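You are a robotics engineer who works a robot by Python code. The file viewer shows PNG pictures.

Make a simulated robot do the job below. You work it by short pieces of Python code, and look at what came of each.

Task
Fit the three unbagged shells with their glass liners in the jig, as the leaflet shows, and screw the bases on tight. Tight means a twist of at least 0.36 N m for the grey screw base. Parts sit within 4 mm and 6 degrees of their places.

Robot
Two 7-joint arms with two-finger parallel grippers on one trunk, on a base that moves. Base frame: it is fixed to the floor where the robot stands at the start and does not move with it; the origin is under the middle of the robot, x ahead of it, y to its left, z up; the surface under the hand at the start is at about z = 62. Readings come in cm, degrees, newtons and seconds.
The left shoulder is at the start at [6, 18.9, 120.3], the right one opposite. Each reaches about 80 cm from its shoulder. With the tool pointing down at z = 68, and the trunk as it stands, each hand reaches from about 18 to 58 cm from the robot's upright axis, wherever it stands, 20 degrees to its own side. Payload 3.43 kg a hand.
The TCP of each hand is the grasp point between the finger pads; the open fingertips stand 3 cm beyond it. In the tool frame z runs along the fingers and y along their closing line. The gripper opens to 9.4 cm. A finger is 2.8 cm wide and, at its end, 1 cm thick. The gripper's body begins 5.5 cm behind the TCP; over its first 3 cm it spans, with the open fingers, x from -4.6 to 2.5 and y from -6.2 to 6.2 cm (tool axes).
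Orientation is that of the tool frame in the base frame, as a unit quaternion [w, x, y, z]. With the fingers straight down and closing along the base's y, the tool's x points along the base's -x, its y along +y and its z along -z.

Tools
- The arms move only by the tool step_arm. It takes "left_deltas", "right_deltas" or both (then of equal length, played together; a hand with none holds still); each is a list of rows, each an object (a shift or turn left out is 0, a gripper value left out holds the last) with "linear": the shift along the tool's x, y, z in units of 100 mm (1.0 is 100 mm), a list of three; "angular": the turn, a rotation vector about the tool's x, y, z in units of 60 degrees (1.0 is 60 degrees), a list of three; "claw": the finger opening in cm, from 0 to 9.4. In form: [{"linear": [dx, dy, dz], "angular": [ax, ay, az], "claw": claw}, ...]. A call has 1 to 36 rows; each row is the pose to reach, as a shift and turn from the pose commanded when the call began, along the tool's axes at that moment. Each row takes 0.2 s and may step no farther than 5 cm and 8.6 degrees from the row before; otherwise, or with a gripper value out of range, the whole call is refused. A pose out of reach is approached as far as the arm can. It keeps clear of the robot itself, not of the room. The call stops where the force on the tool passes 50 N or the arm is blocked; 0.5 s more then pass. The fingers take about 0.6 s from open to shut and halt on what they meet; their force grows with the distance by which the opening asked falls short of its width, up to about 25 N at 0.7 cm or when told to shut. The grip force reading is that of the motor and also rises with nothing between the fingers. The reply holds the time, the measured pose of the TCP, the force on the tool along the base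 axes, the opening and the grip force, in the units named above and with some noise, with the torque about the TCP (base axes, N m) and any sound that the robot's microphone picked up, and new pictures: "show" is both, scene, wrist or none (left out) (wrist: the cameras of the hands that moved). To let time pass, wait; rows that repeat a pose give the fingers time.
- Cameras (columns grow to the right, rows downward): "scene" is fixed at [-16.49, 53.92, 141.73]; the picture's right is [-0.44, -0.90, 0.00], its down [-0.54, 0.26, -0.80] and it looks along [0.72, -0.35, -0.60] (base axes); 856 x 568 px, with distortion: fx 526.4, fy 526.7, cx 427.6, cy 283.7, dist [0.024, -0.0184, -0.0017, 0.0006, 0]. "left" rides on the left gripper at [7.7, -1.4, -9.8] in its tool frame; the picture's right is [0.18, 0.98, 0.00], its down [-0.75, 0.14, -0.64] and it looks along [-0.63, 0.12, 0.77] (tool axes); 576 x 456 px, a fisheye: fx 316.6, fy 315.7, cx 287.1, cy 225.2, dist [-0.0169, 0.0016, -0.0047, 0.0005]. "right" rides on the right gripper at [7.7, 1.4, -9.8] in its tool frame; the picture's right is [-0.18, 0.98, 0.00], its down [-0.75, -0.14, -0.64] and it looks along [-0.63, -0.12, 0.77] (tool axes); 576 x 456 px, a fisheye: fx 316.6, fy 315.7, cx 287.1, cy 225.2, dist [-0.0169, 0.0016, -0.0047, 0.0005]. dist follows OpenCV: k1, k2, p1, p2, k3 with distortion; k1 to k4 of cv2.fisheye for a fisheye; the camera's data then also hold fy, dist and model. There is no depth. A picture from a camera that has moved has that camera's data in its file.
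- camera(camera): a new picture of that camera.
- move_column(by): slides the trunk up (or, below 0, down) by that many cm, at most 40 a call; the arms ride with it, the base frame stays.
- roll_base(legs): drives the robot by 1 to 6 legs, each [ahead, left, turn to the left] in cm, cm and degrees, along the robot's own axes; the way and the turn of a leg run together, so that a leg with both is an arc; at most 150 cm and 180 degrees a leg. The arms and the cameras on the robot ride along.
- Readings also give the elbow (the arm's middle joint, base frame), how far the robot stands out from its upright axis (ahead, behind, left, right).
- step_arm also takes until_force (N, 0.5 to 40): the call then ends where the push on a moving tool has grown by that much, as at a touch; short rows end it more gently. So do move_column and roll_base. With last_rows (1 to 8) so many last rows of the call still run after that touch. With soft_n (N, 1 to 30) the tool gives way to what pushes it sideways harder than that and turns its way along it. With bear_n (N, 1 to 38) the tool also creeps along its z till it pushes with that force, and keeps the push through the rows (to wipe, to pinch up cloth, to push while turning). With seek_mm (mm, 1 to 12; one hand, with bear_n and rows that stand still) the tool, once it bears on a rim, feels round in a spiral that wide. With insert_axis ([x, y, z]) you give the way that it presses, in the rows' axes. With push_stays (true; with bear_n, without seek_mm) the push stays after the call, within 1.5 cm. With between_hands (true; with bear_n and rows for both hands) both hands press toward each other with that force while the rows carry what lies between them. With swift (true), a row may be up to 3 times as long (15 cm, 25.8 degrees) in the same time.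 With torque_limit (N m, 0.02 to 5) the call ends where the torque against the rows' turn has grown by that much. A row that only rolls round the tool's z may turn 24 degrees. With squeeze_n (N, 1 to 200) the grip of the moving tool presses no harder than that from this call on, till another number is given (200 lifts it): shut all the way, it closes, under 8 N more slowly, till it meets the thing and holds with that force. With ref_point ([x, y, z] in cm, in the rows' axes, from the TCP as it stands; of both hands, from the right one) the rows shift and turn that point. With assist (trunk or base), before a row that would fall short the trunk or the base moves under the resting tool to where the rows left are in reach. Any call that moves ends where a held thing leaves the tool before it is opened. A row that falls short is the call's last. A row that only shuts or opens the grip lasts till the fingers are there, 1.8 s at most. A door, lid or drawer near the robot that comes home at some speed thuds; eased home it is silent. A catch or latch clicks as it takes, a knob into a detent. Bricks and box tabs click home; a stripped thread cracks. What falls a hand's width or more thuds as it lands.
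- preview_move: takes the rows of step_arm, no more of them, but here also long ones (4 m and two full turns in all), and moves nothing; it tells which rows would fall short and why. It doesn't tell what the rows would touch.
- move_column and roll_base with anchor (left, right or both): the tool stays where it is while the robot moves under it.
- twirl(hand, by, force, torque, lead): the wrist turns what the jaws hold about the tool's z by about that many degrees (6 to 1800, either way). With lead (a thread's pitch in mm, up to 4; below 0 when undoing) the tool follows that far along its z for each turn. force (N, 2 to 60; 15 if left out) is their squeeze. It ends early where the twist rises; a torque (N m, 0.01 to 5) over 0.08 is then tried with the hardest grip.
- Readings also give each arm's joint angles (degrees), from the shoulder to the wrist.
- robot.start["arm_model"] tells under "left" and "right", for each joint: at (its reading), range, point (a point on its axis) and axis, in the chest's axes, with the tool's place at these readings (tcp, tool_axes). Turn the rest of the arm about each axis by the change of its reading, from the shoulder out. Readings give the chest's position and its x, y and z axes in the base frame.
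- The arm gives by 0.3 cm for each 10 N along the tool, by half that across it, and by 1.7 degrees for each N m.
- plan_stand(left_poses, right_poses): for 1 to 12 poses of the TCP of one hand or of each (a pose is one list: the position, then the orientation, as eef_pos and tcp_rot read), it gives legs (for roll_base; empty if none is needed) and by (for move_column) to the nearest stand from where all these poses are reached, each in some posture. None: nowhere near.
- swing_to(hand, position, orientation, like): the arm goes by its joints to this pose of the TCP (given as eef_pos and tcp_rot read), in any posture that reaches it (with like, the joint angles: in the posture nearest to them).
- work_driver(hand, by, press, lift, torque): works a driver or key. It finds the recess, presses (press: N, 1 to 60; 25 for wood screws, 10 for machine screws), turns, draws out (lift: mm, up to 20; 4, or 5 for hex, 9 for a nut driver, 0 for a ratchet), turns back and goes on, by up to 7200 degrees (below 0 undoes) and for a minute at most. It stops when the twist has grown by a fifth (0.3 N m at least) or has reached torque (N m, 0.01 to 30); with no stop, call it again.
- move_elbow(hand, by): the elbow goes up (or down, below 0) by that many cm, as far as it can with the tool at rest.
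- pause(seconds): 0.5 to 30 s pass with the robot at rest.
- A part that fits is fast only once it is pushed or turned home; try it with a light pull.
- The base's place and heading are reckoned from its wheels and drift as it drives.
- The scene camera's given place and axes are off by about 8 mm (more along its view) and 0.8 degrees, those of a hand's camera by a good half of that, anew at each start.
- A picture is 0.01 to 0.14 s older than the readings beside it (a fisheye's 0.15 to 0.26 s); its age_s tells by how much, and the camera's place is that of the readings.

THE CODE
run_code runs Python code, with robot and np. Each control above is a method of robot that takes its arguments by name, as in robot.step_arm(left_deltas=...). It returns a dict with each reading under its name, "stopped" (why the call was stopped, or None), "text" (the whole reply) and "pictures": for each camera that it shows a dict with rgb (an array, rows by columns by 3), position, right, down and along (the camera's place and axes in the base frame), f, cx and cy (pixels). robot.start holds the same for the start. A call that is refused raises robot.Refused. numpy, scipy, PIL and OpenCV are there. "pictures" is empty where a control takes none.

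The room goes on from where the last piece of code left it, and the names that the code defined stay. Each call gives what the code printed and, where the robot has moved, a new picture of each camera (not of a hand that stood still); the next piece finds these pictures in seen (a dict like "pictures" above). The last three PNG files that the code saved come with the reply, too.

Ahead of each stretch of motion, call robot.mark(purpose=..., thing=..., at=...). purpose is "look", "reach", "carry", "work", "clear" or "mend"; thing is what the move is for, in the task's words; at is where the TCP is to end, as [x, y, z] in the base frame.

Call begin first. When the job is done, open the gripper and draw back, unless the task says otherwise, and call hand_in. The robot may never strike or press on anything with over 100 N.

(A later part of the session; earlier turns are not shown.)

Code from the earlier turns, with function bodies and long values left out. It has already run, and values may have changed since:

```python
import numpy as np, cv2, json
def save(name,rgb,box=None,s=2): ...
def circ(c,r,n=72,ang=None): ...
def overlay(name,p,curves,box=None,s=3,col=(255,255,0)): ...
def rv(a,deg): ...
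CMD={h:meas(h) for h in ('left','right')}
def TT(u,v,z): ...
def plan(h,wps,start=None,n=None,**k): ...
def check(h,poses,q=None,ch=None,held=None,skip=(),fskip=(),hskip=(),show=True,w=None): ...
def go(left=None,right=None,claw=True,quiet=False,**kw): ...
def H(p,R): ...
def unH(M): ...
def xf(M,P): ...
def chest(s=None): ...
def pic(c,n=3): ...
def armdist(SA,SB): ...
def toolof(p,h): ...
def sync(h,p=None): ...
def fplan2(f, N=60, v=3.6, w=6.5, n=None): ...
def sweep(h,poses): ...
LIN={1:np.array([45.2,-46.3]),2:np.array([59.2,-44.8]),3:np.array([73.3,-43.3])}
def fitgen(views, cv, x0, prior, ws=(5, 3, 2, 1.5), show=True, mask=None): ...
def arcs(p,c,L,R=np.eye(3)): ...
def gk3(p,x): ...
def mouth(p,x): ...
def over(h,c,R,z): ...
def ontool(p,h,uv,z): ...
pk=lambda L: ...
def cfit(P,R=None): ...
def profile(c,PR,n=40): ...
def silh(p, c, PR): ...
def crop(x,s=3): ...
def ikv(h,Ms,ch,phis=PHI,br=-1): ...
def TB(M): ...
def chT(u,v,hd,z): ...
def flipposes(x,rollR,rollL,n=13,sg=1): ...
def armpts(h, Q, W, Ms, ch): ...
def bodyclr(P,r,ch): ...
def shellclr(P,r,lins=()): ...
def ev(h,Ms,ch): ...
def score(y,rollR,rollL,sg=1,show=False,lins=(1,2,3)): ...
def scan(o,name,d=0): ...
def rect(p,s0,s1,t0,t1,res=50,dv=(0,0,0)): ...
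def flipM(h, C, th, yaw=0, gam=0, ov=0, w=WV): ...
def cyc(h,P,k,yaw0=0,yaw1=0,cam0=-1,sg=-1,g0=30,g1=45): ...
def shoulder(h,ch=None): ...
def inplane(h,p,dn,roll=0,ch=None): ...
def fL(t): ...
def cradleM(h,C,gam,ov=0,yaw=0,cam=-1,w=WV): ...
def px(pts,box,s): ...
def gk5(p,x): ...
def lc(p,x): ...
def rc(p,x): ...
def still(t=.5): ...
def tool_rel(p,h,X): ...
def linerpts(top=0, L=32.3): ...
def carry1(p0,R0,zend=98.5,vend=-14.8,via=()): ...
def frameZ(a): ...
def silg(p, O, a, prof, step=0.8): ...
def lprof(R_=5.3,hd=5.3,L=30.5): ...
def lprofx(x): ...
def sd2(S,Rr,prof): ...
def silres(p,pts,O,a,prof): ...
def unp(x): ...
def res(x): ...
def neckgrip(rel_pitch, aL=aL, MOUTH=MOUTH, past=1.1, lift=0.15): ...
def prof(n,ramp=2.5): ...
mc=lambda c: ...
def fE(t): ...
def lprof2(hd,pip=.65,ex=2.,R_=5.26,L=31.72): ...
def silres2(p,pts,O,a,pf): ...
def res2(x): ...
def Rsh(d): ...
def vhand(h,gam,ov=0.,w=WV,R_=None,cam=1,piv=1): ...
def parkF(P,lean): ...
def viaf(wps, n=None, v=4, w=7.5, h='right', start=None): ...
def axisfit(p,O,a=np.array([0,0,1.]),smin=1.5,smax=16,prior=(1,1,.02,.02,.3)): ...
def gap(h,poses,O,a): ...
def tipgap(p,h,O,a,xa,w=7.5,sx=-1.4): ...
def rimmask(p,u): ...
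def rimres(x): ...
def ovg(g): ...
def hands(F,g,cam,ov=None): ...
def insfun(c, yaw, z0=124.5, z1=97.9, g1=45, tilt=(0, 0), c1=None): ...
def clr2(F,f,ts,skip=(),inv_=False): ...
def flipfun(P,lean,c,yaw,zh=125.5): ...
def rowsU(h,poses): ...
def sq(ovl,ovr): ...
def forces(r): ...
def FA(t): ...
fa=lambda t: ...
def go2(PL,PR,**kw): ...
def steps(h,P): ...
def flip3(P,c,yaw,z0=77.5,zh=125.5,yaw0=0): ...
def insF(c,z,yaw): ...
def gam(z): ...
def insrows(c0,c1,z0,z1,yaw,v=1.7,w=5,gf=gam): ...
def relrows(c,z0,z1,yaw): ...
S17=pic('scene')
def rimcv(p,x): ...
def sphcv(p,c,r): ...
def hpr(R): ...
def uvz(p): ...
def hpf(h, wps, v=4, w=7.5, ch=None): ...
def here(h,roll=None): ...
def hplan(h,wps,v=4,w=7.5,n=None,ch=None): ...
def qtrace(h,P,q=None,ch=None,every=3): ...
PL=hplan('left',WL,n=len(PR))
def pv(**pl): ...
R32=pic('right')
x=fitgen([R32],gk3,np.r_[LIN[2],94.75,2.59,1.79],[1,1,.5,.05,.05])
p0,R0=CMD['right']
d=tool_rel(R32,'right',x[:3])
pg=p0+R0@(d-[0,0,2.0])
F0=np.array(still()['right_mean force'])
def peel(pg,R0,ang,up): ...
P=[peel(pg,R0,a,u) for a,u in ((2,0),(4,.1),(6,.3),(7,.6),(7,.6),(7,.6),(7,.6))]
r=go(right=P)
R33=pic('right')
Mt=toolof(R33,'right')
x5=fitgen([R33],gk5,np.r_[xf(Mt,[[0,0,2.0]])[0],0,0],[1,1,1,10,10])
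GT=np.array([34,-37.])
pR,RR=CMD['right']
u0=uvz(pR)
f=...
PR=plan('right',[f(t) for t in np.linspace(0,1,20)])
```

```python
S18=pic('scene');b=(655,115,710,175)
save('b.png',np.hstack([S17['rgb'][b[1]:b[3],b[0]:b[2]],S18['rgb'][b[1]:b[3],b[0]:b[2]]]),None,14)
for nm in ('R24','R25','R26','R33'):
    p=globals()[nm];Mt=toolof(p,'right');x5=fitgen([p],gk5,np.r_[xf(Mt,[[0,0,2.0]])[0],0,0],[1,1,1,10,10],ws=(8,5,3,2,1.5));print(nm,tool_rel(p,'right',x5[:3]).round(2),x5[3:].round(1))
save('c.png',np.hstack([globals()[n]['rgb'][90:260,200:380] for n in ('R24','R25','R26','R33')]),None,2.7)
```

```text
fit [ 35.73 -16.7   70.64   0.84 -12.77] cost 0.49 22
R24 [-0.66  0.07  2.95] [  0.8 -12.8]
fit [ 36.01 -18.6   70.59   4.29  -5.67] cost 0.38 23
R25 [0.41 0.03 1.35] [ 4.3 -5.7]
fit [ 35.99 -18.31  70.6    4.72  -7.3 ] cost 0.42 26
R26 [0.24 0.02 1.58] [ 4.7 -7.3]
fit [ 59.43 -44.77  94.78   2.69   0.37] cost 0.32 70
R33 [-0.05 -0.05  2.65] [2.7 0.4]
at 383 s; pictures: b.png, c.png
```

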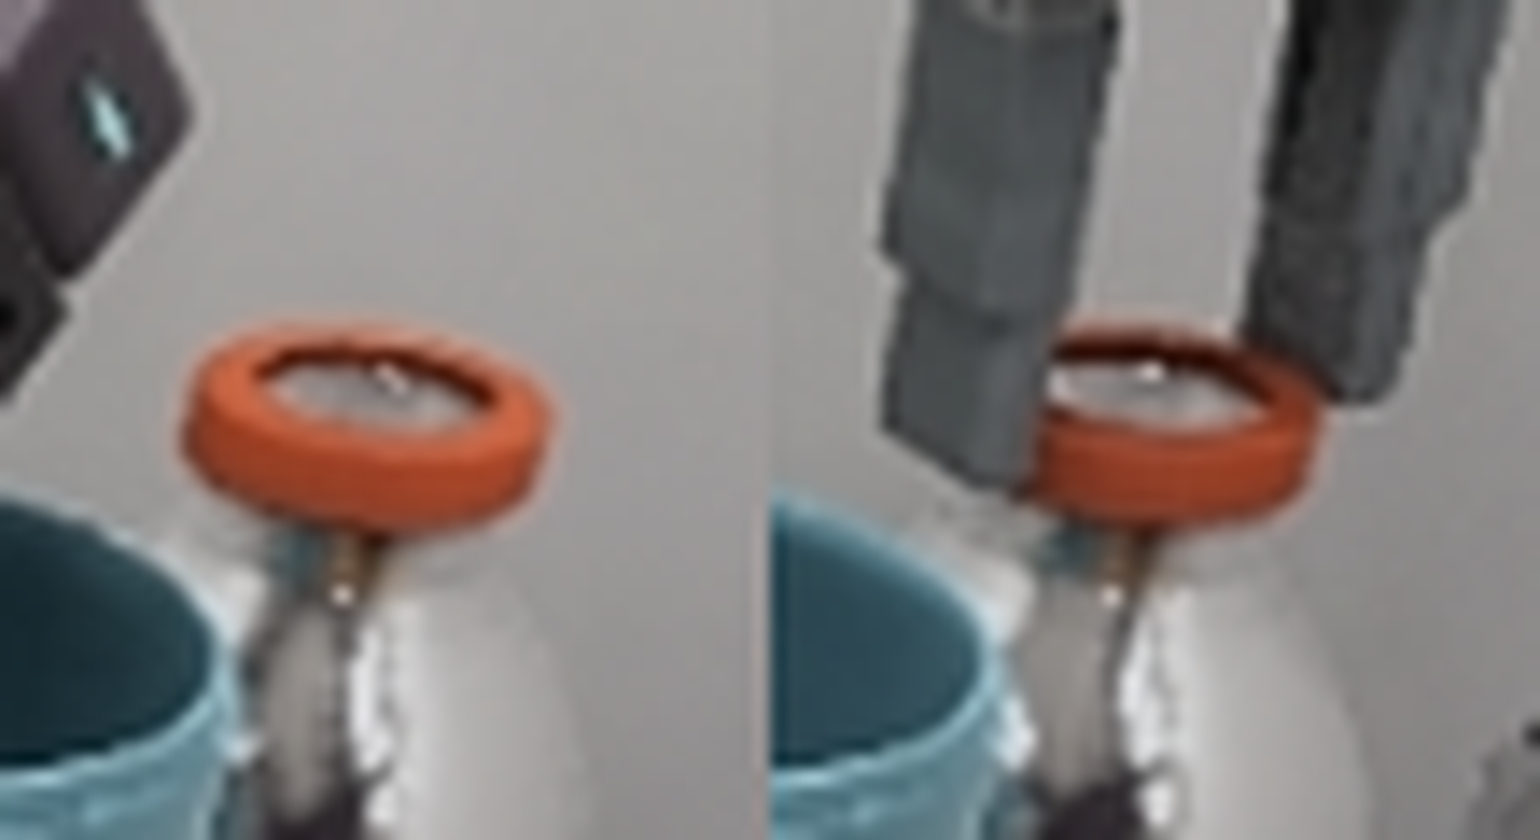

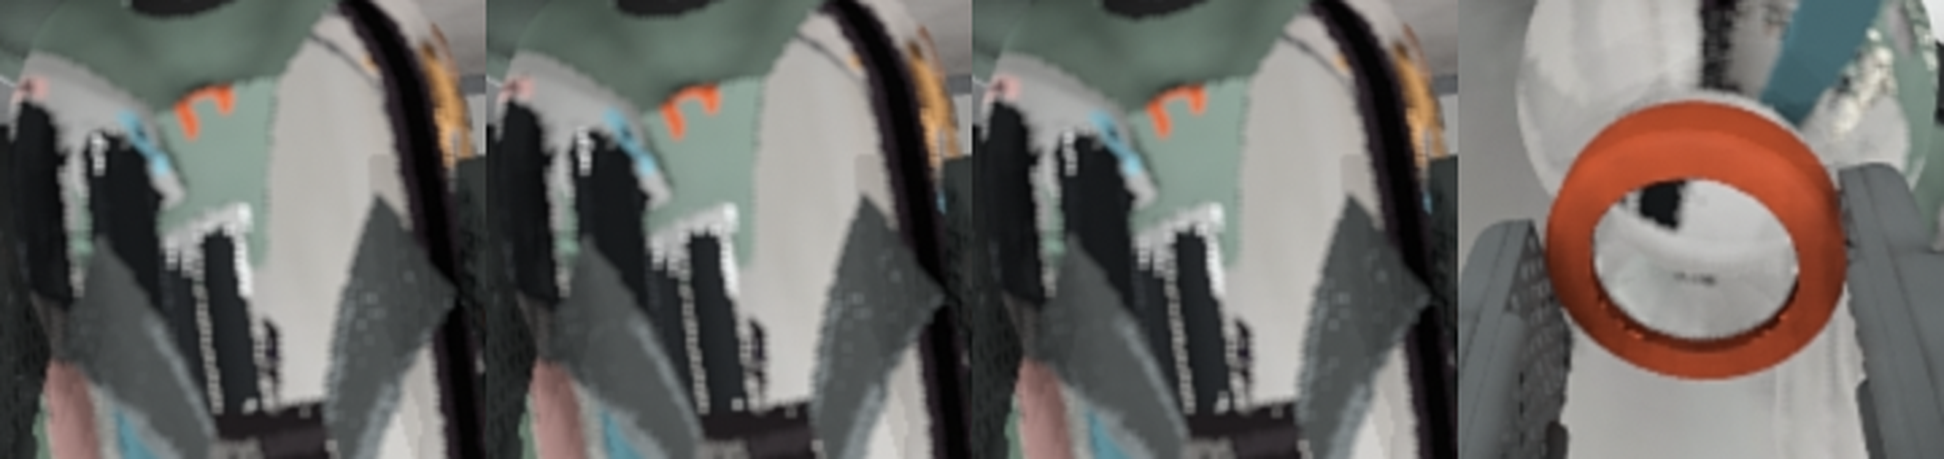

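```python
pg2=pg-[0,0,1.0]
robot.mark(purpose='mend',thing='orange gasket on glass liner 2',at=[float(a) for a in pg2])
pc,Rc_=CMD['right']
P=[(pc,Rc_,6.2),(*peel(pg,R0,4,.3)[:2],6.2),(pg-[0,0,.3],R0,6.2),(pg2,R0,6.2),(pg2,R0,6.2),(pg2,R0,0)]
r=go(right=P);F0=np.array(still()['right_mean force']);print(F0);R34=pic('right')
Mt=toolof(R34,'right');x5=fitgen([R34],gk5,np.r_[xf(Mt,[[0,0,1.0]])[0],0,0],[1,1,1,10,10],ws=(8,5,3,2,1.5));print(tool_rel(R34,'right',x5[:3]).round(2),x5[3:].round(1))
```

```text
t 385.8 stopped: None
  right [58.88, -45.59, 95.47] F [0.1, -0.9, 0.1] T [-0.02, -0.04, -0.02] w 5.01 g 25.6 q [19.9, 45.0, 41.9, 58.3, 0.5, 34.7, -0.2]
  | right joints allow a turn about the tool's z of: [170.0, -170.0]
[-0.21 -0.27 -0.18]
fit [ 59.24 -44.68  94.86   1.77   0.61] cost 0.18 63
[-0.05 -0.01  0.71] [1.8 0.6]
at 386 s; pictures: scene, right, left
```

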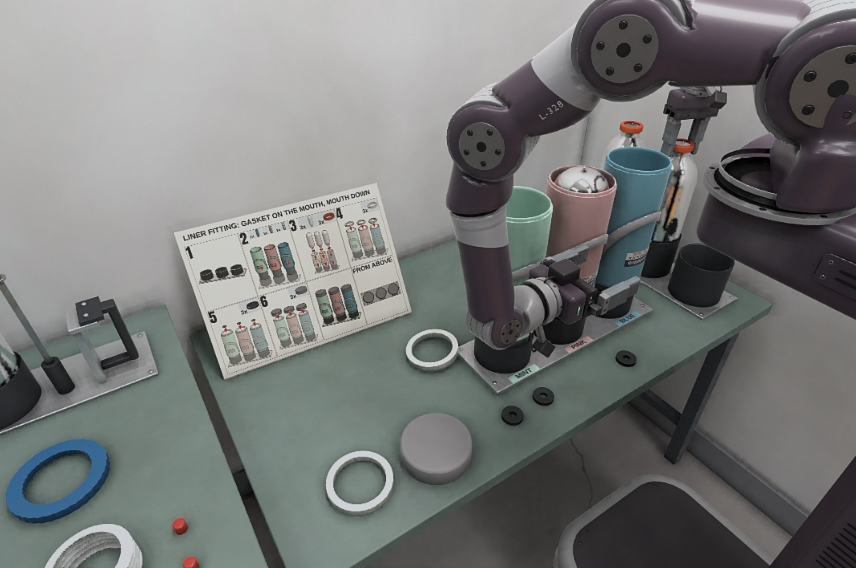

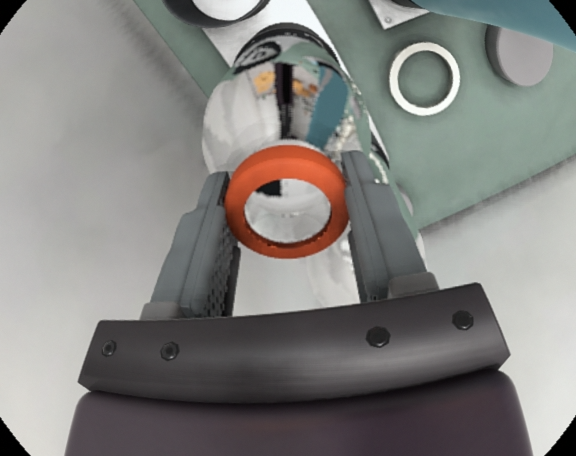

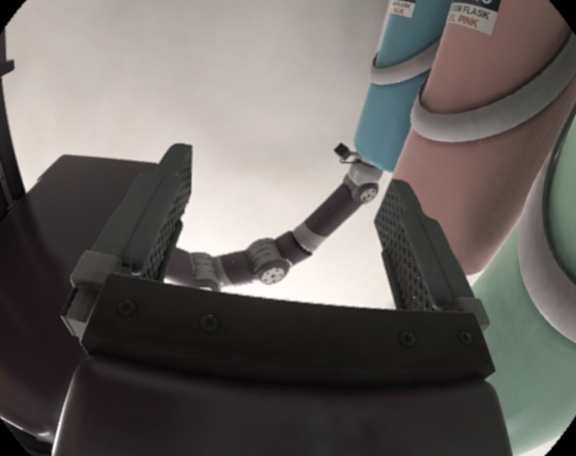

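```python
robot.mark(purpose='work',thing='orange gasket on glass liner 2',at=[float(a) for a in pg2+[0,0,.8]])
P=[(pg2+[0,0,.8],R0,0)]*5
r=go(right=P);print(np.array(r['right_mean force'])-F0);R35=pic('right')
Mt=toolof(R35,'right');x5=fitgen([R35],gk5,np.r_[xf(Mt,[[0,0,1.0]])[0],0,0],[1,1,1,10,10],ws=(8,5,3,2,1.5));print(tool_rel(R35,'right',x5[:3]).round(2),x5[3:].round(1))
S19=pic('scene');save('b.png',np.hstack([S17['rgb'][b[1]:b[3],b[0]:b[2]],S19['rgb'][b[1]:b[3],b[0]:b[2]]]),None,14)
```

```text
t 387.4 stopped: None
  right [58.96, -45.46, 96.09] F [0.8, -0.6, -4.7] T [-0.01, -0.01, 0.02] w 5.01 g 25.5 q [19.9, 43.9, 41.7, 58.9, 0.5, 35.4, -0.2]
  | right joints allow a turn about the tool's z of: [170.0, -170.0]
[ 0.07  0.34 -3.97]
fit [ 59.38 -44.7   95.48   1.97   0.65] cost 0.20 63
[-0.05 -0.01  0.71] [2.  0.7]
at 387 s; pictures: scene, right, left, b.png
```

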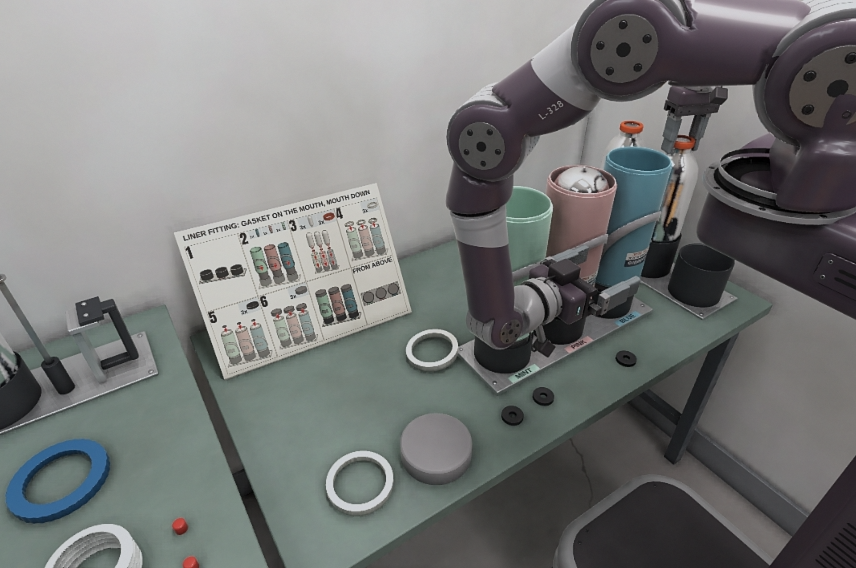

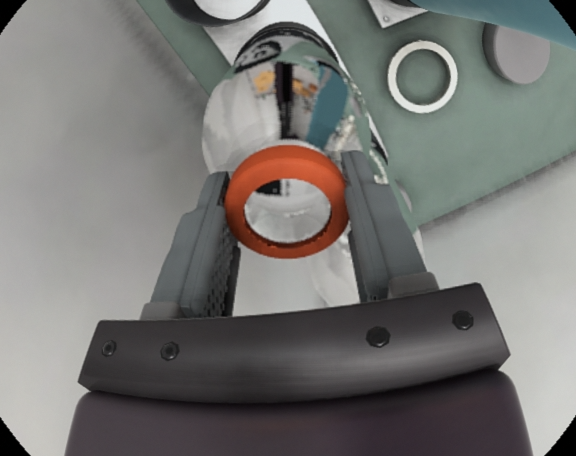

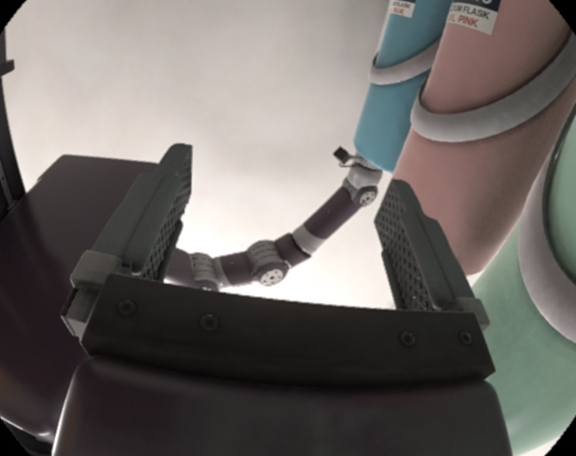

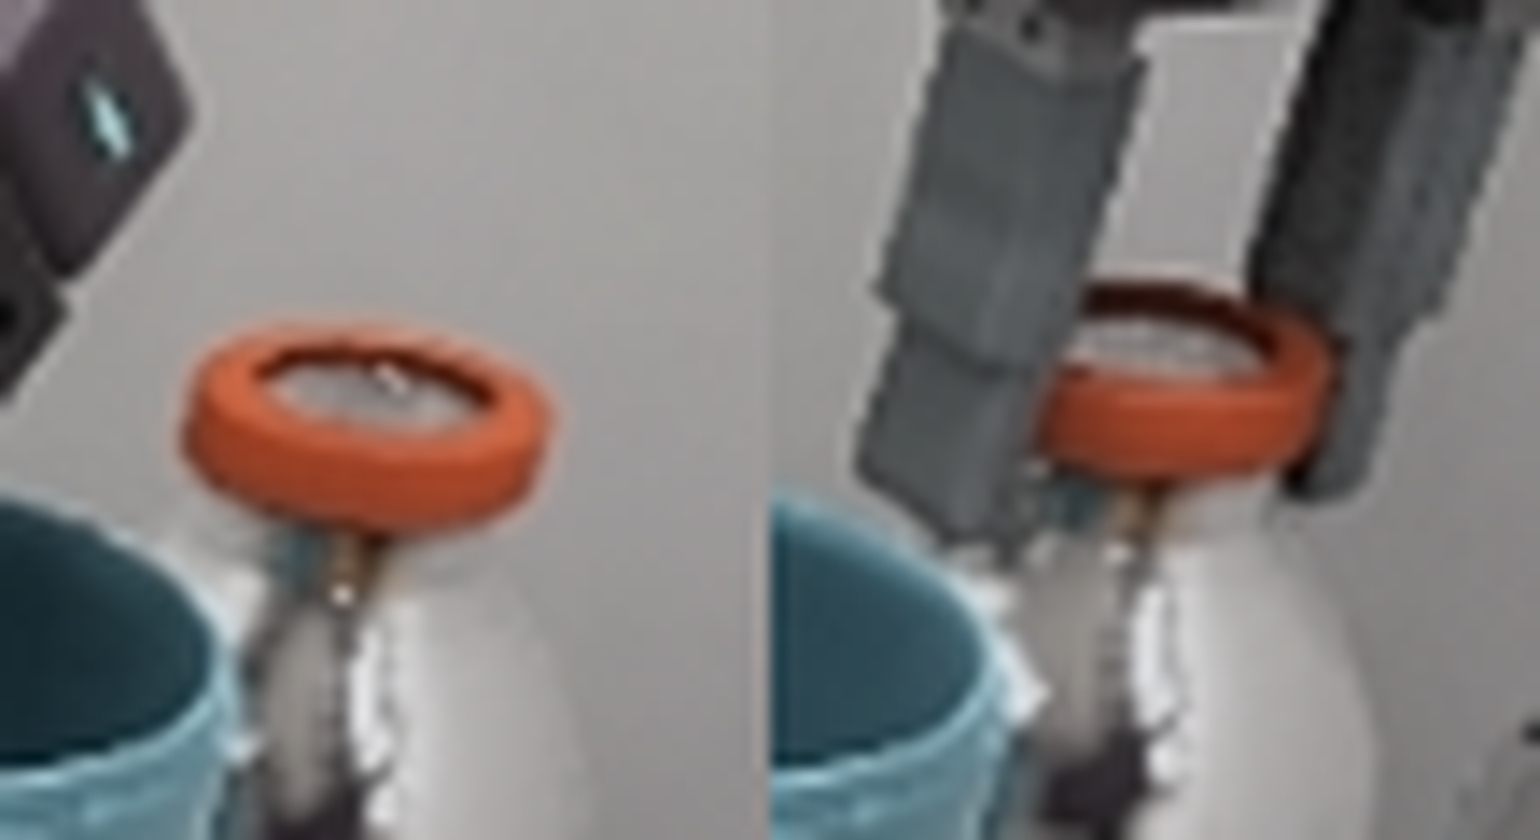

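```python
def rock(pg,R0,ang,up,ax=[1,0,0]):
    e=np.array([0,0,1.2]);M=H(pg+[0,0,up],R0)@H(e,rv(ax,ang))@H(-e,np.eye(3));return (*unH(M),0)
P=[rock(pg2,R0,a,u) for a,u in ((3,.8),(6,1.0),(6,1.0),(6,1.0),(6,1.0))]
r=go(right=P);print(np.array(r['right_mean force'])-F0);R35=pic('right')
Mt=toolof(R35,'right');x5=fitgen([R35],gk5,np.r_[xf(Mt,[[0,0,1.0]])[0],0,0],[1,1,1,10,10],ws=(8,5,3,2,1.5));print(tool_rel(R35,'right',x5[:3]).round(2),x5[3:].round(1))
S19=pic('scene');save('b.png',np.hstack([S17['rgb'][b[1]:b[3],b[0]:b[2]],S19['rgb'][b[1]:b[3],b[0]:b[2]]]),None,14)
```

```text
t 388.5 stopped: None
  right [58.99, -45.41, 96.37] F [0.0, 1.3, -3.9] T [0.32, -0.06, -0.02] w 5.0 g 25.2 q [17.0, 43.6, 41.8, 58.9, -9.7, 36.1, 10.7]
  | right joints allow a turn about the tool's z of: [160.0, -180.0]
[ 0.13  1.71 -4.22]
fit [ 59.37 -44.67  95.62   3.02   1.78] cost 0.29 64
[-0.01 -0.04  0.83] [3.  1.8]
at 389 s; pictures: scene, right, left, b.png
```

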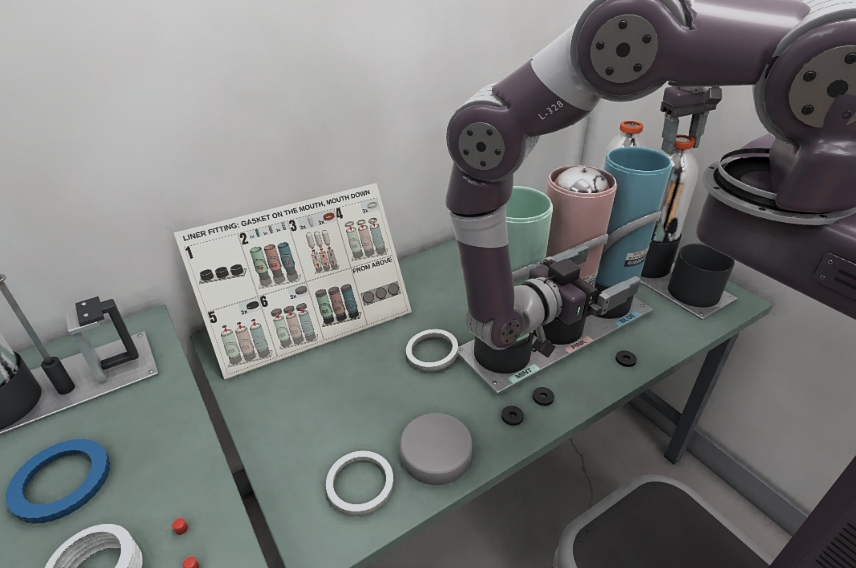

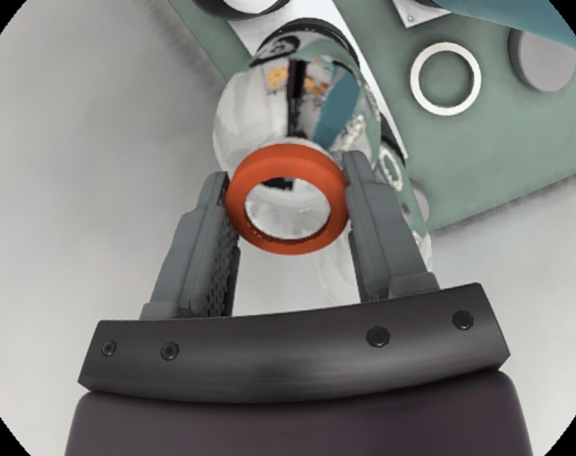

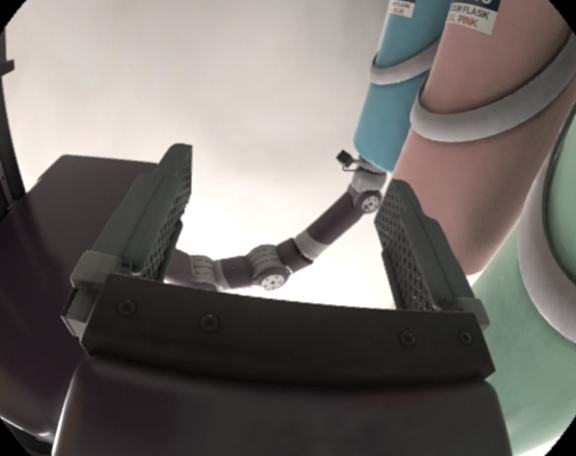

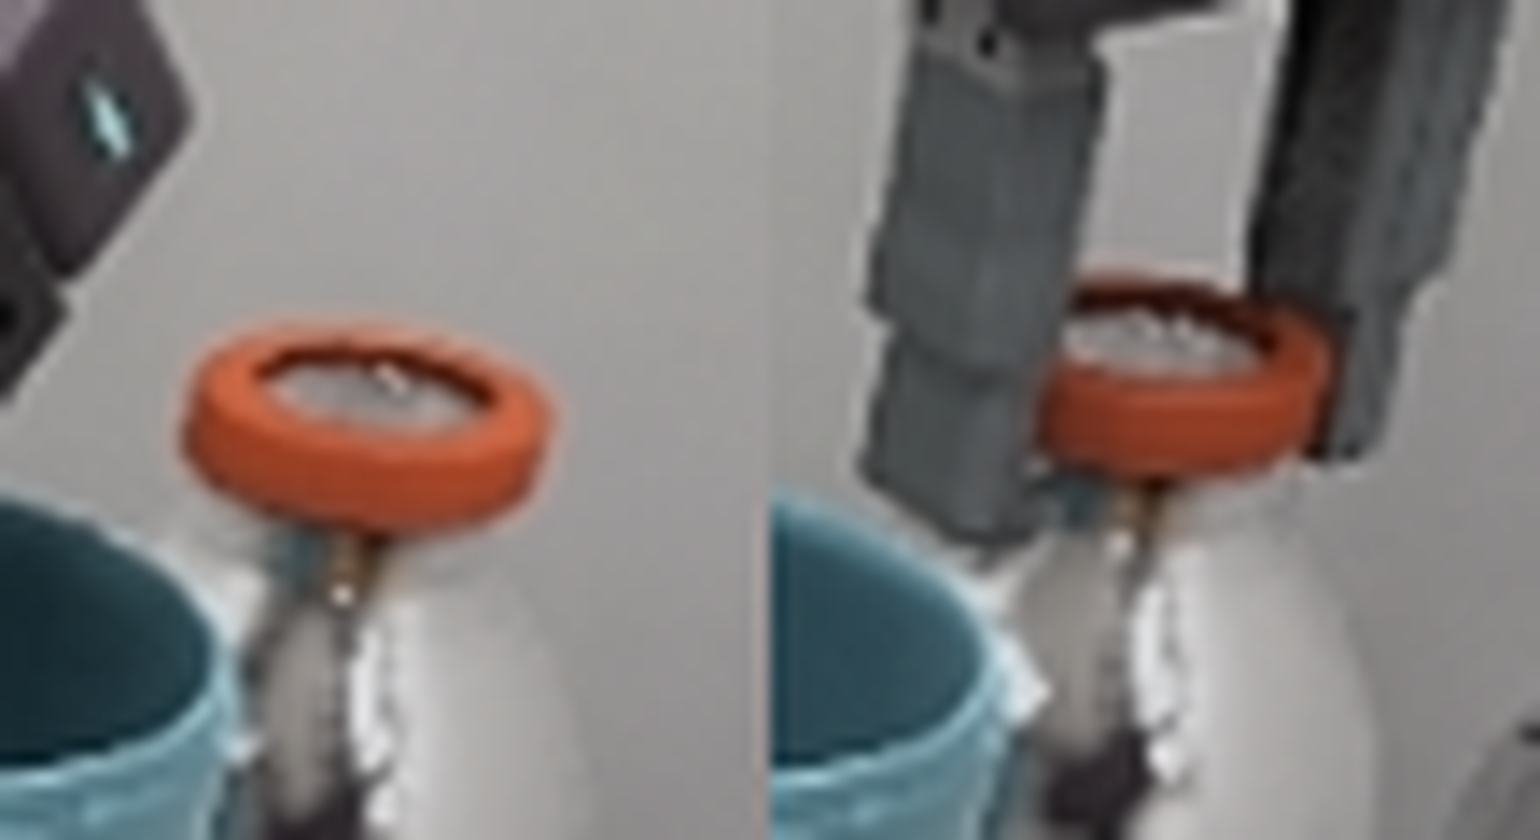

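```python
P=[rock(pg2,R0,a,u) for a,u in ((2,.6),(0,.35),(0,.35),(0,4.3),(0,.9),(0,.9),(0,.9),(0,.9),(0,.9),(0,.9))]
r=go(right=P);print(np.array(r['right_mean force'])-F0 if 'right_mean force' in r else None);print(np.array(still()['right_mean force'])-F0);R35=pic('right')
Mt=toolof(R35,'right');x5=fitgen([R35],gk5,np.r_[xf(Mt,[[0,0,1.0]])[0],0,0],[1,1,1,10,10],ws=(8,5,3,2,1.5));print(tool_rel(R35,'right',x5[:3]).round(2),x5[3:].round(1))
S19=pic('scene');save('b.png',np.hstack([S17['rgb'][b[1]:b[3],b[0]:b[2]],S19['rgb'][b[1]:b[3],b[0]:b[2]]]),None,14)
```

```text
t 390.6 stopped: None
  right [59.0, -45.48, 96.54] F [0.1, -0.5, 0.5] T [-0.02, 0.01, -0.03] w 4.97 g 24.8 q [19.7, 43.4, 41.4, 59.9, 0.2, 35.0, -0.2]
  | right joints allow a turn about the tool's z of: [170.0, -170.0]
  | heard: pop
[ 0.35  0.07 -1.47]
[ 0.24 -0.14  0.25]
fit [ 59.4  -44.7   95.48   1.82  -0.79] cost 0.24 64
[-0.05 -0.03  1.12] [ 1.8 -0.8]
at 391 s; pictures: scene, right, b.png
```

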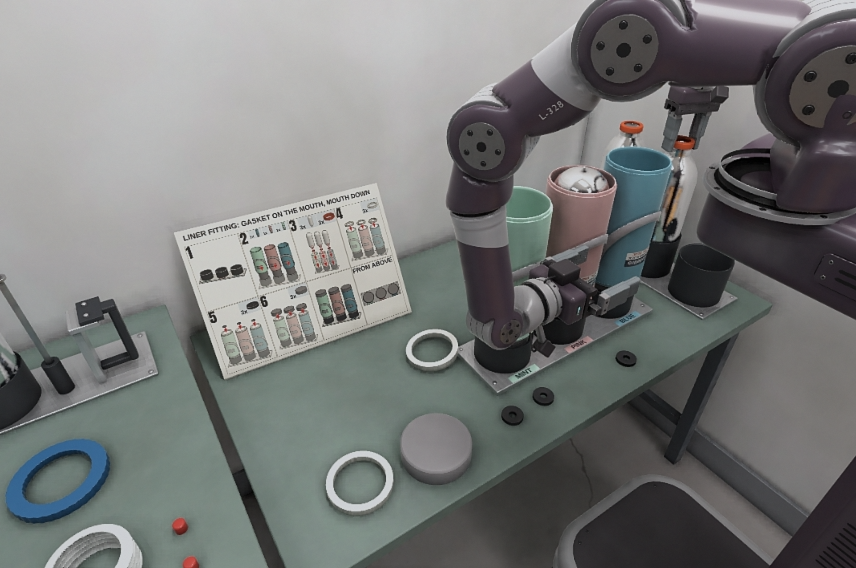

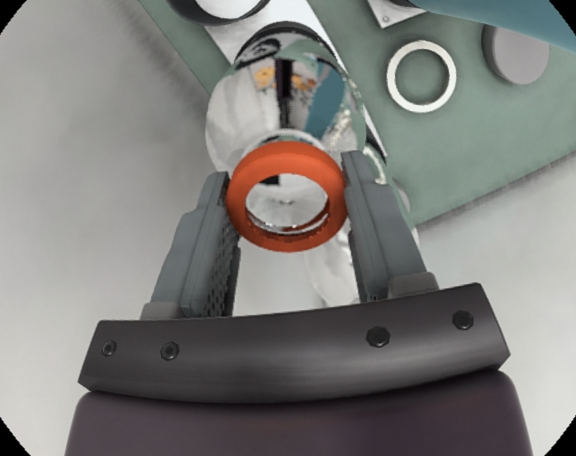

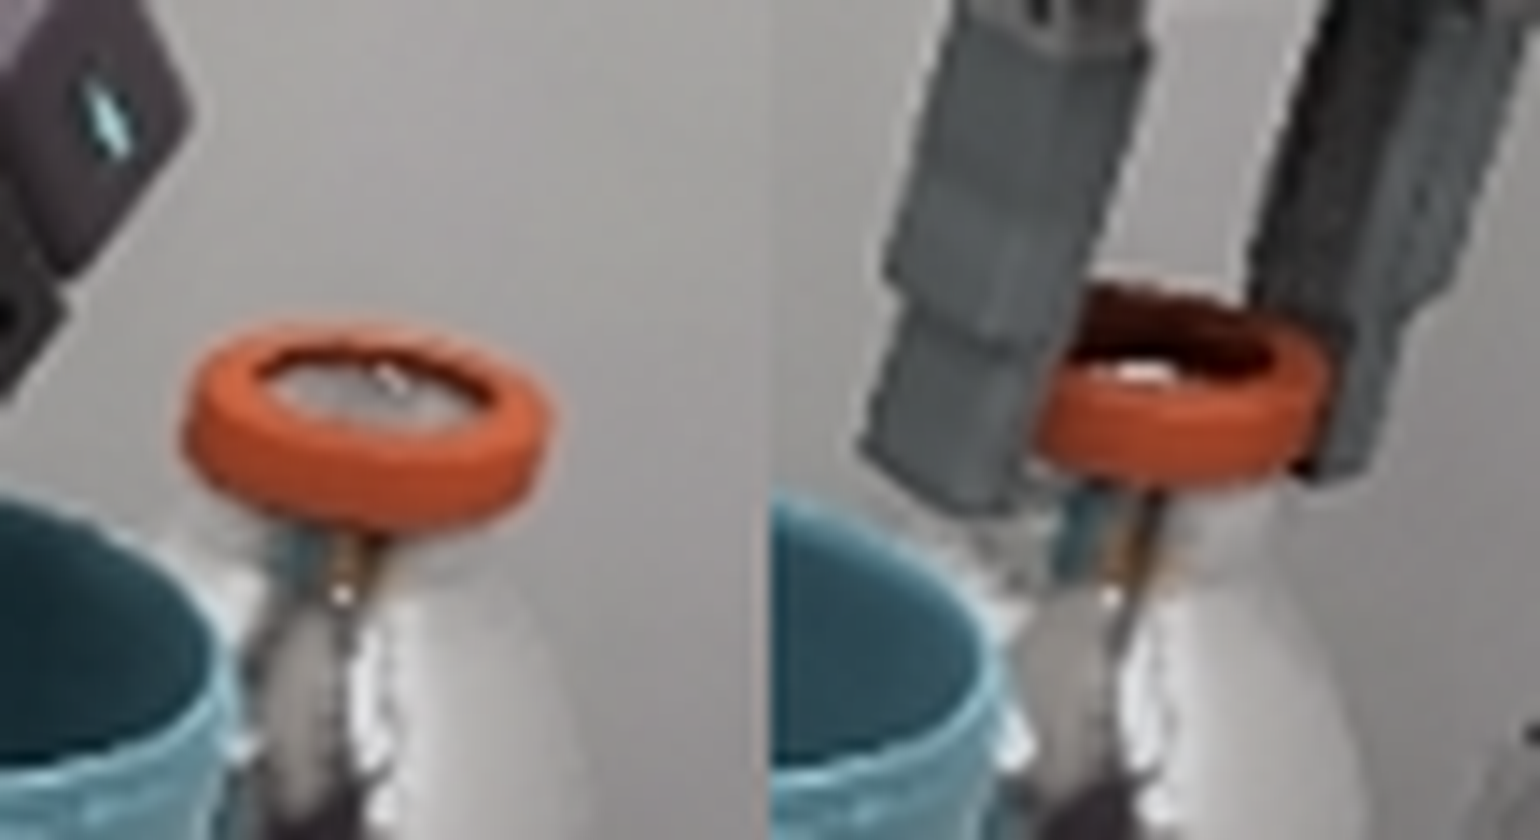

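```python
pR,RR=CMD['right'];u0=uvz(pR);UN2=uvz(pg2)
f=hpf('right',[((u0[0],u0[1],u0[2]+.1),1,0,90,0,0),((u0[0]-.4,u0[1],u0[2]+2.5),1,0,90,0,0),((44,-48,98),1,0,90,0,0),((36,-41,84),1,0,90,0,0),((*GT,68.5),1,0,90,0,0),((*GT,65.4),1,0,90,0,0)])
PR=fplan2(lambda t:[f(t)],v=3.8)[0];check('right',PR,w=5);print(steps('right',PR))
robot.mark(purpose='carry',thing='orange gasket of glass liner 2',at=[float(a) for a in PR[-1][0]])
pe,Re,_=PR[-1]
r=go(right=PR+[(pe,Re,0)]);print(chest()[0])
```

```text
right n 16 ikerr 0.01 qend [ 3. 88. 56. 40. -0. -5.  0.] qmin [ 3. 21. 40. 40. -0. -8. -0.] qmax [20. 88. 69. 85.  0. 37.  0.] 
    [(('fing', 'lin2'), (-0.3, 0)), (('fing', 'table'), (-0.2, 15)), (('body', 'rack1'), (3.3, 15)), (('body', 'blueJ'), (3.4, 9)), (('arm', 'blueJ'), (4.6, 14))]
(np.float64(2.3), np.float64(3.6))
t 394.7 stopped: None
  right [37.53, -33.46, 65.49] F [0.1, -0.5, -0.5] T [0.03, 0.0, 0.0] w 4.97 g 25.0 q [2.8, 69.1, 73.3, 42.5, 4.1, -5.1, -3.6]
  | right joints allow a turn about the tool's z of: [330.0, -330.0]
[  6.72635698 -16.01065374 122.26      ]
at 395 s; pictures: scene, right
```

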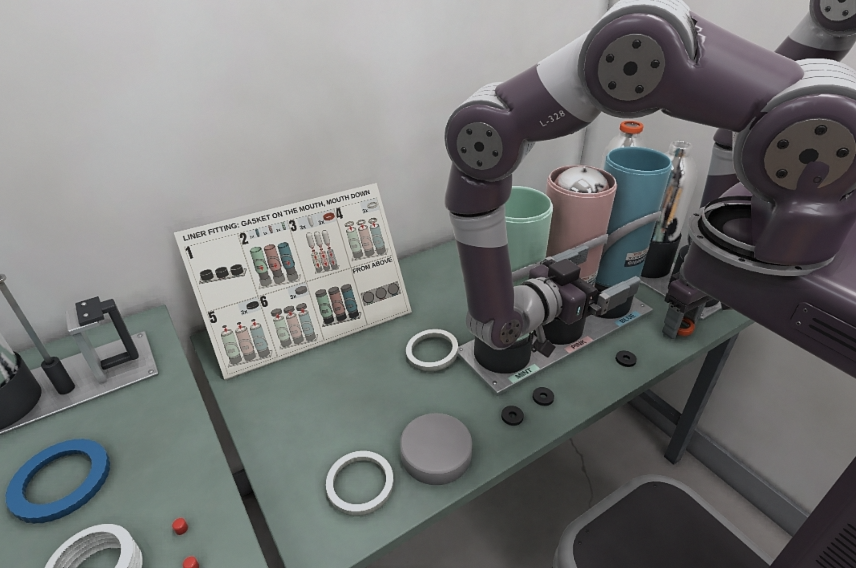

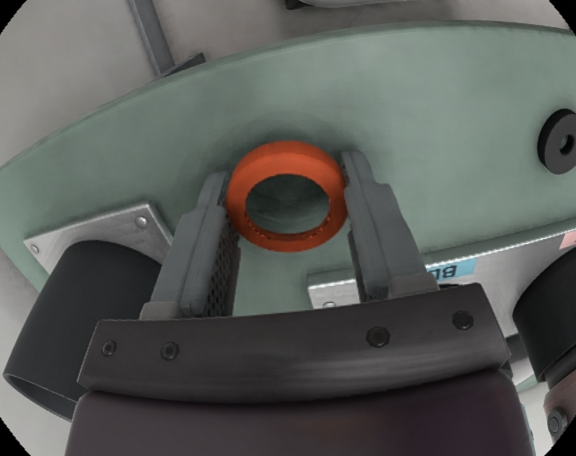

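```python
robot.mark(purpose='clear',thing='orange gasket of glass liner 2',at=[float(a) for a in pe+[0,0,4]])
r=go(right=[(pe-[0,0,.2],Re,0),(pe-[0,0,.2],Re,5.7),(pe-[0,0,.2],Re,5.7)]);R36=pic('right')
Mt=toolof(R36,'right');x5=fitgen([R36],gk5,np.r_[xf(Mt,[[0,0,2.0]])[0],0,0],[1,1,1,10,10],ws=(10,6,3,2,1.5));print(tool_rel(R36,'right',x5[:3]).round(2),x5[3:].round(1));GP=x5[:3].copy()
f=hpf('right',[((*GT,65.2),1,0,90,0,5.7),((*GT,68.5),1,0,90,0,6.4),((36,-41,84),1,0,90,0,6.5),((44,-48,99),1,0,90,0,6.5),((UN2[0],UN2[1],100),1,0,90,0,6.5)])
PR=fplan2(lambda t:[f(t)],v=4.2)[0];check('right',PR);print(steps('right',PR))
robot.mark(purpose='reach',thing='glass liner 2',at=[float(a) for a in PR[-1][0]])
r=go(right=PR);still();R37=pic('right');print(chest()[0])
def mouthcv(p,x): return arcs(p,x[:3],[(2.2,0,'f',85)])
overlay('a.png',R37,[circ(np.r_[TT(UN2[0],UN2[1],0)[:2],94.35],2.2,36)],(200,80,380,240),6)
```

```text
t 395.4 stopped: None
  right [37.49, -33.2, 65.18] F [0.1, -0.1, -0.1] T [0.01, 0.0, -0.01] w 5.65 g 0.0 q [3.3, 69.6, 74.0, 40.9, -0.6, -4.8, 0.7]
  | right joints allow a turn about the tool's z of: [330.0, -330.0]
fit [ 37.77 -32.86  63.18  -0.34   1.97] cost 0.08 62
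[-0.05  0.02  2.13] [-0.3  2. ]
right n 14 ikerr 0.02 qend [20. 28. 50. 55.  0. 47. -0.] qmin [ 3.  3. 50. 43. -1. -4. -0.] qmax [21. 66. 84. 83.  0. 47.  1.] 
    [(('fing', 'table'), (0.9, 0)), (('fing', 'lin2'), (2.2, 13)), (('body', 'rack1'), (3.4, 0)), (('body', 'blueJ'), (3.5, 4)), (('arm', 'blueJ'), (4.8, 0))]
(np.float64(2.7), np.float64(4.1))
t 398.7 stopped: None
  right [58.93, -45.56, 100.03] F [-0.6, 0.2, 0.1] T [-0.01, 0.01, -0.01] w 6.39 g 0.1 q [19.9, 36.3, 41.9, 61.9, -0.3, 40.0, 0.3]
  | right joints allow a turn about the tool's z of: [170.0, -170.0]
[  6.87798787 -16.10816309 126.5       ]
at 399 s; pictures: scene, right, a.png
```

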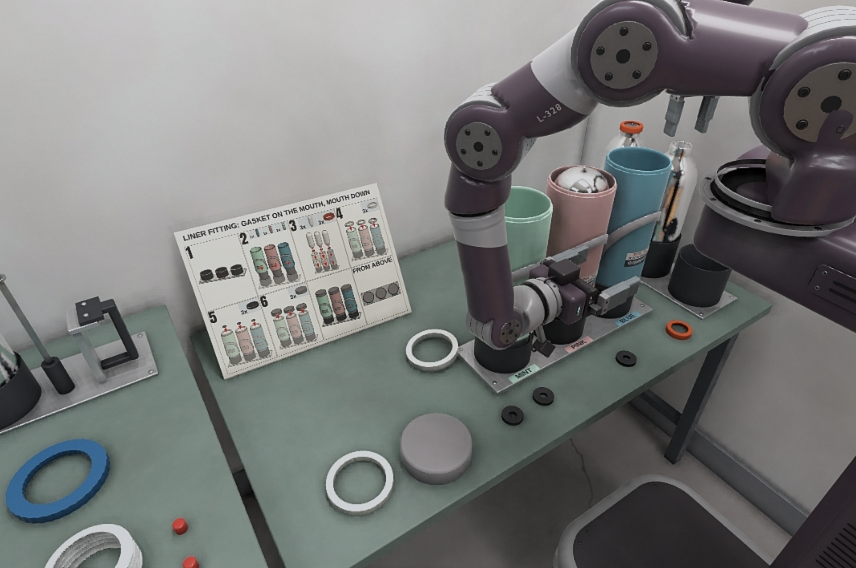

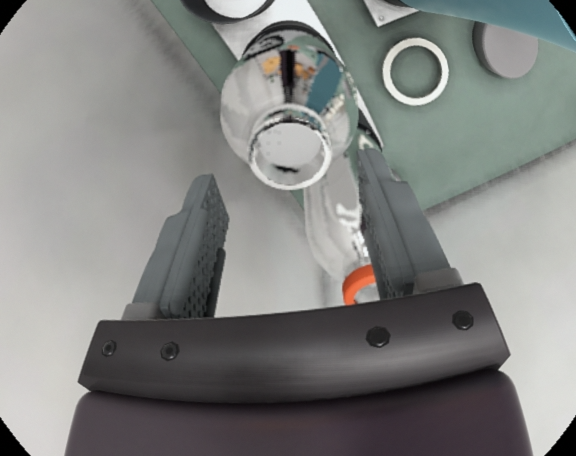

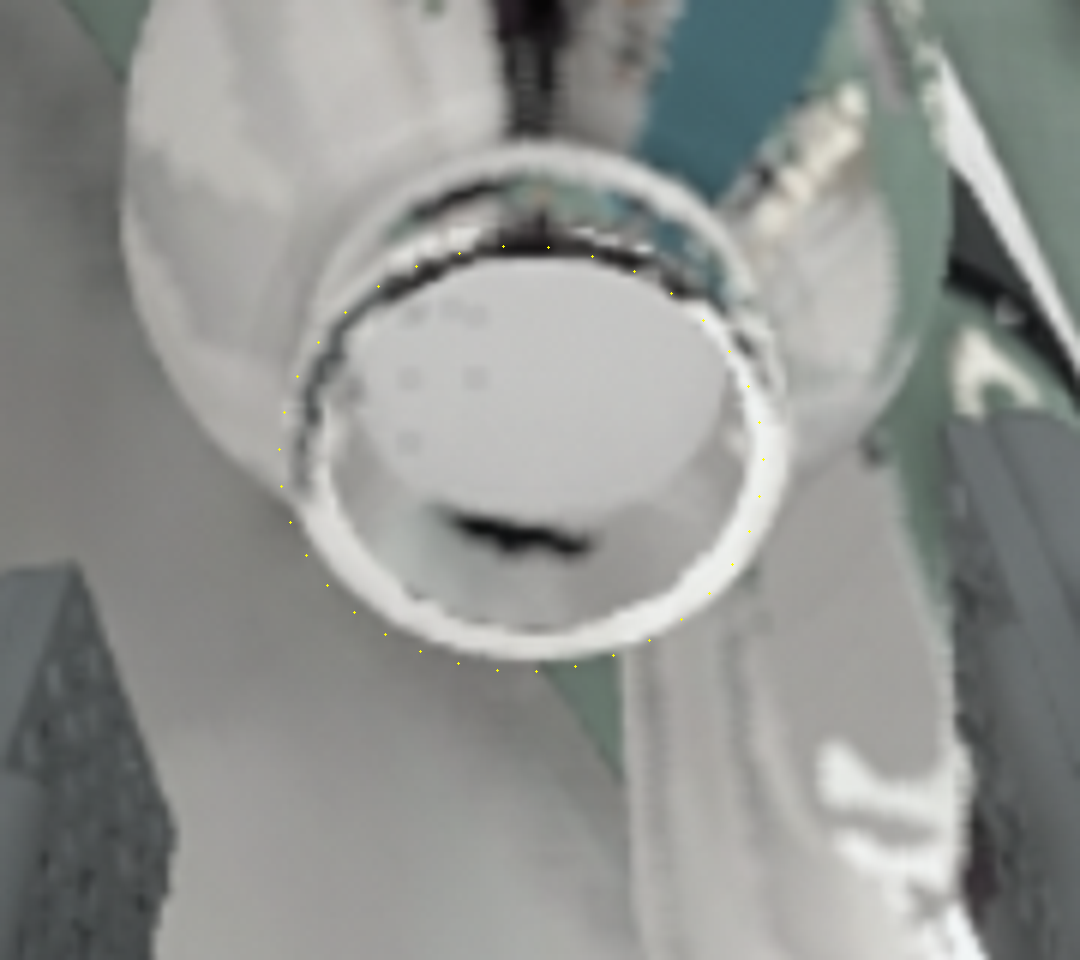

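```python
xm=fitgen([R37],mouthcv,np.r_[TT(UN2[0],UN2[1],0)[:2],94.3],[1,1,.05]);d=tool_rel(R37,'right',xm[:3]);print(d.round(2))
sync('right');p0,R0=CMD['right'];pn=p0+R0@[d[0],d[1],0];pn[2]=95.2;R0=inplane('right',pn,90)
un=uvz(pn);PKc=np.array([33.6,-16.0])
def carry2(un,PKc,zend=96.6):
    return hpf('right',[((un[0],un[1],un[2]+1),1,0,90,0,0),((un[0],un[1],un[2]+9.8),1,0,90,0,0),((un[0]-4,un[1]+.6,un[2]+11.5),1,0,90,0,0),((39.5,-47,106.5),1,0,90,0,0),((34.2,-38,105),1,0,90,0,0),((33.2,-26,101),1,0,90,0,0),((*PKc,zend),1,0,90,0,0)])
f=carry2(un,PKc);PC=fplan2(lambda t:[f(t)],v=3,w=5)[0];HL=linerpts(.9,32.2)
check('right',PC,w=4.4,held=HL,skip=('lin2',),hskip=('rack2',));check('right',PC[5:],w=4.4,held=HL,skip=('lin2',));qtrace('right',PC);print(armdist(sweep('left',[(*CMD['left'],9.4)]*len(PC)),sweep('right',PC)))
robot.mark(purpose='reach',thing='glass liner 2',at=[float(a) for a in pn])
r=go(right=plan('right',[(pn,R0,5.6)],v=2)+[(pn,R0,0)]);F0=np.array(still()['right_mean force']);print(F0)
robot.mark(purpose='carry',thing='glass liner 2',at=[float(a) for a in PC[-1][0]])
r=go(right=[(pn+[0,0,.5],R0,0)]+[(pn+[0,0,1],R0,0)]*4);print(np.array(r['right_mean force'])-F0);R38=pic('right')
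xm=fitgen([R38],mouthcv,xf(toolof(R38,'right'),[[0,0,.9]])[0],[.1,.1,1]);print(tool_rel(R38,'right',xm[:3]).round(2))
overlay('a.png',R38,[circ(xm,2.2,36)],(200,110,380,270),6)
```

```text
fit [ 59.35 -44.62  94.33] cost 0.36 29
[-0.05  0.08  5.88]
right n 24 ikerr 0.02 qend [-41.  12.  65.  87.  -0.  15.   0.] qmin [-41. -12.  40.  59.  -0.  14.  -0.] qmax [ 22.  41.  66. 111.   0.  45.   0.] 
    [(('held', 'table'), (0.9, 23)), (('held', 'rack1'), (2.2, 0)), (('held', 'rack3'), (2.5, 0)), (('held', 'lin3'), (2.9, 0)), (('held', 'pinkJ'), (3.0, 23))]
right n 19 ikerr 0.02 qend [-41.  12.  65.  87.  -0.  15.   0.] qmin [-41. -12.  46.  77.  -0.  14.  -0.] qmax [ 22.  17.  66. 111.   0.  40.   0.] 
    [(('held', 'table'), (0.9, 18)), (('held', 'rack1'), (2.3, 4)), (('held', 'rack2'), (2.6, 0)), (('held', 'pinkJ'), (3.0, 18)), (('held', 'blueJ'), (3.2, 10))]
    0 [ 54. -51.  97.] [20. 41. 42. 59.  0. 37. -0.] 0.0
    3 [ 54. -51. 105.] [20. 30. 40. 64.  0. 45. -0.] 0.0
    6 [ 46. -49. 107.] [22. 11. 49. 83.  0. 36. -0.] 0.0
    9 [ 38. -46. 106.] [ 20.  -4.  57. 101.   0.  27.  -0.] 0.0
    12 [ 34. -38. 105.] [  7. -12.  61. 110.   0.  20.  -0.] 0.0
    15 [ 33. -33. 103.] [ -8. -11.  64. 110.  -0.  16.  -0.] 0.0
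    18 [ 33. -26. 101.] [-23.  -5.  66. 105.  -0.  14.  -0.] 0.0
    21 [ 33. -19.  98.] [-37.   7.  66.  93.  -0.  15.   0.] 0.0
    23 [ 34. -16.  97.] [-41.  12.  65.  87.  -0.  15.   0.] 0.02
8.393371246799145
t 401.4 stopped: None
  right [59.02, -45.28, 95.6] F [-0.8, -1.1, 6.5] T [-0.04, 0.07, 0.01] w 4.38 g 25.1 q [19.5, 43.0, 42.4, 58.6, -0.2, 35.8, 0.2]
  | right joints allow a turn about the tool's z of: [170.0, -170.0]
[-0.27 -0.8   6.89]
t 403.0 stopped: None
  right [59.0, -45.48, 95.92] F [-0.1, -0.9, -4.8] T [-0.09, -0.02, -0.03] w 4.38 g 24.8 q [19.5, 41.7, 42.6, 59.5, -0.2, 36.0, 0.3]
  | right joints allow a turn about the tool's z of: [170.0, -170.0]
[  0.39   0.45 -11.09]
fit [ 59.3  -44.47  95.  ] cost 0.19 28
[0.04 0.   1.18]
at 403 s; pictures: scene, right, left, a.png
```

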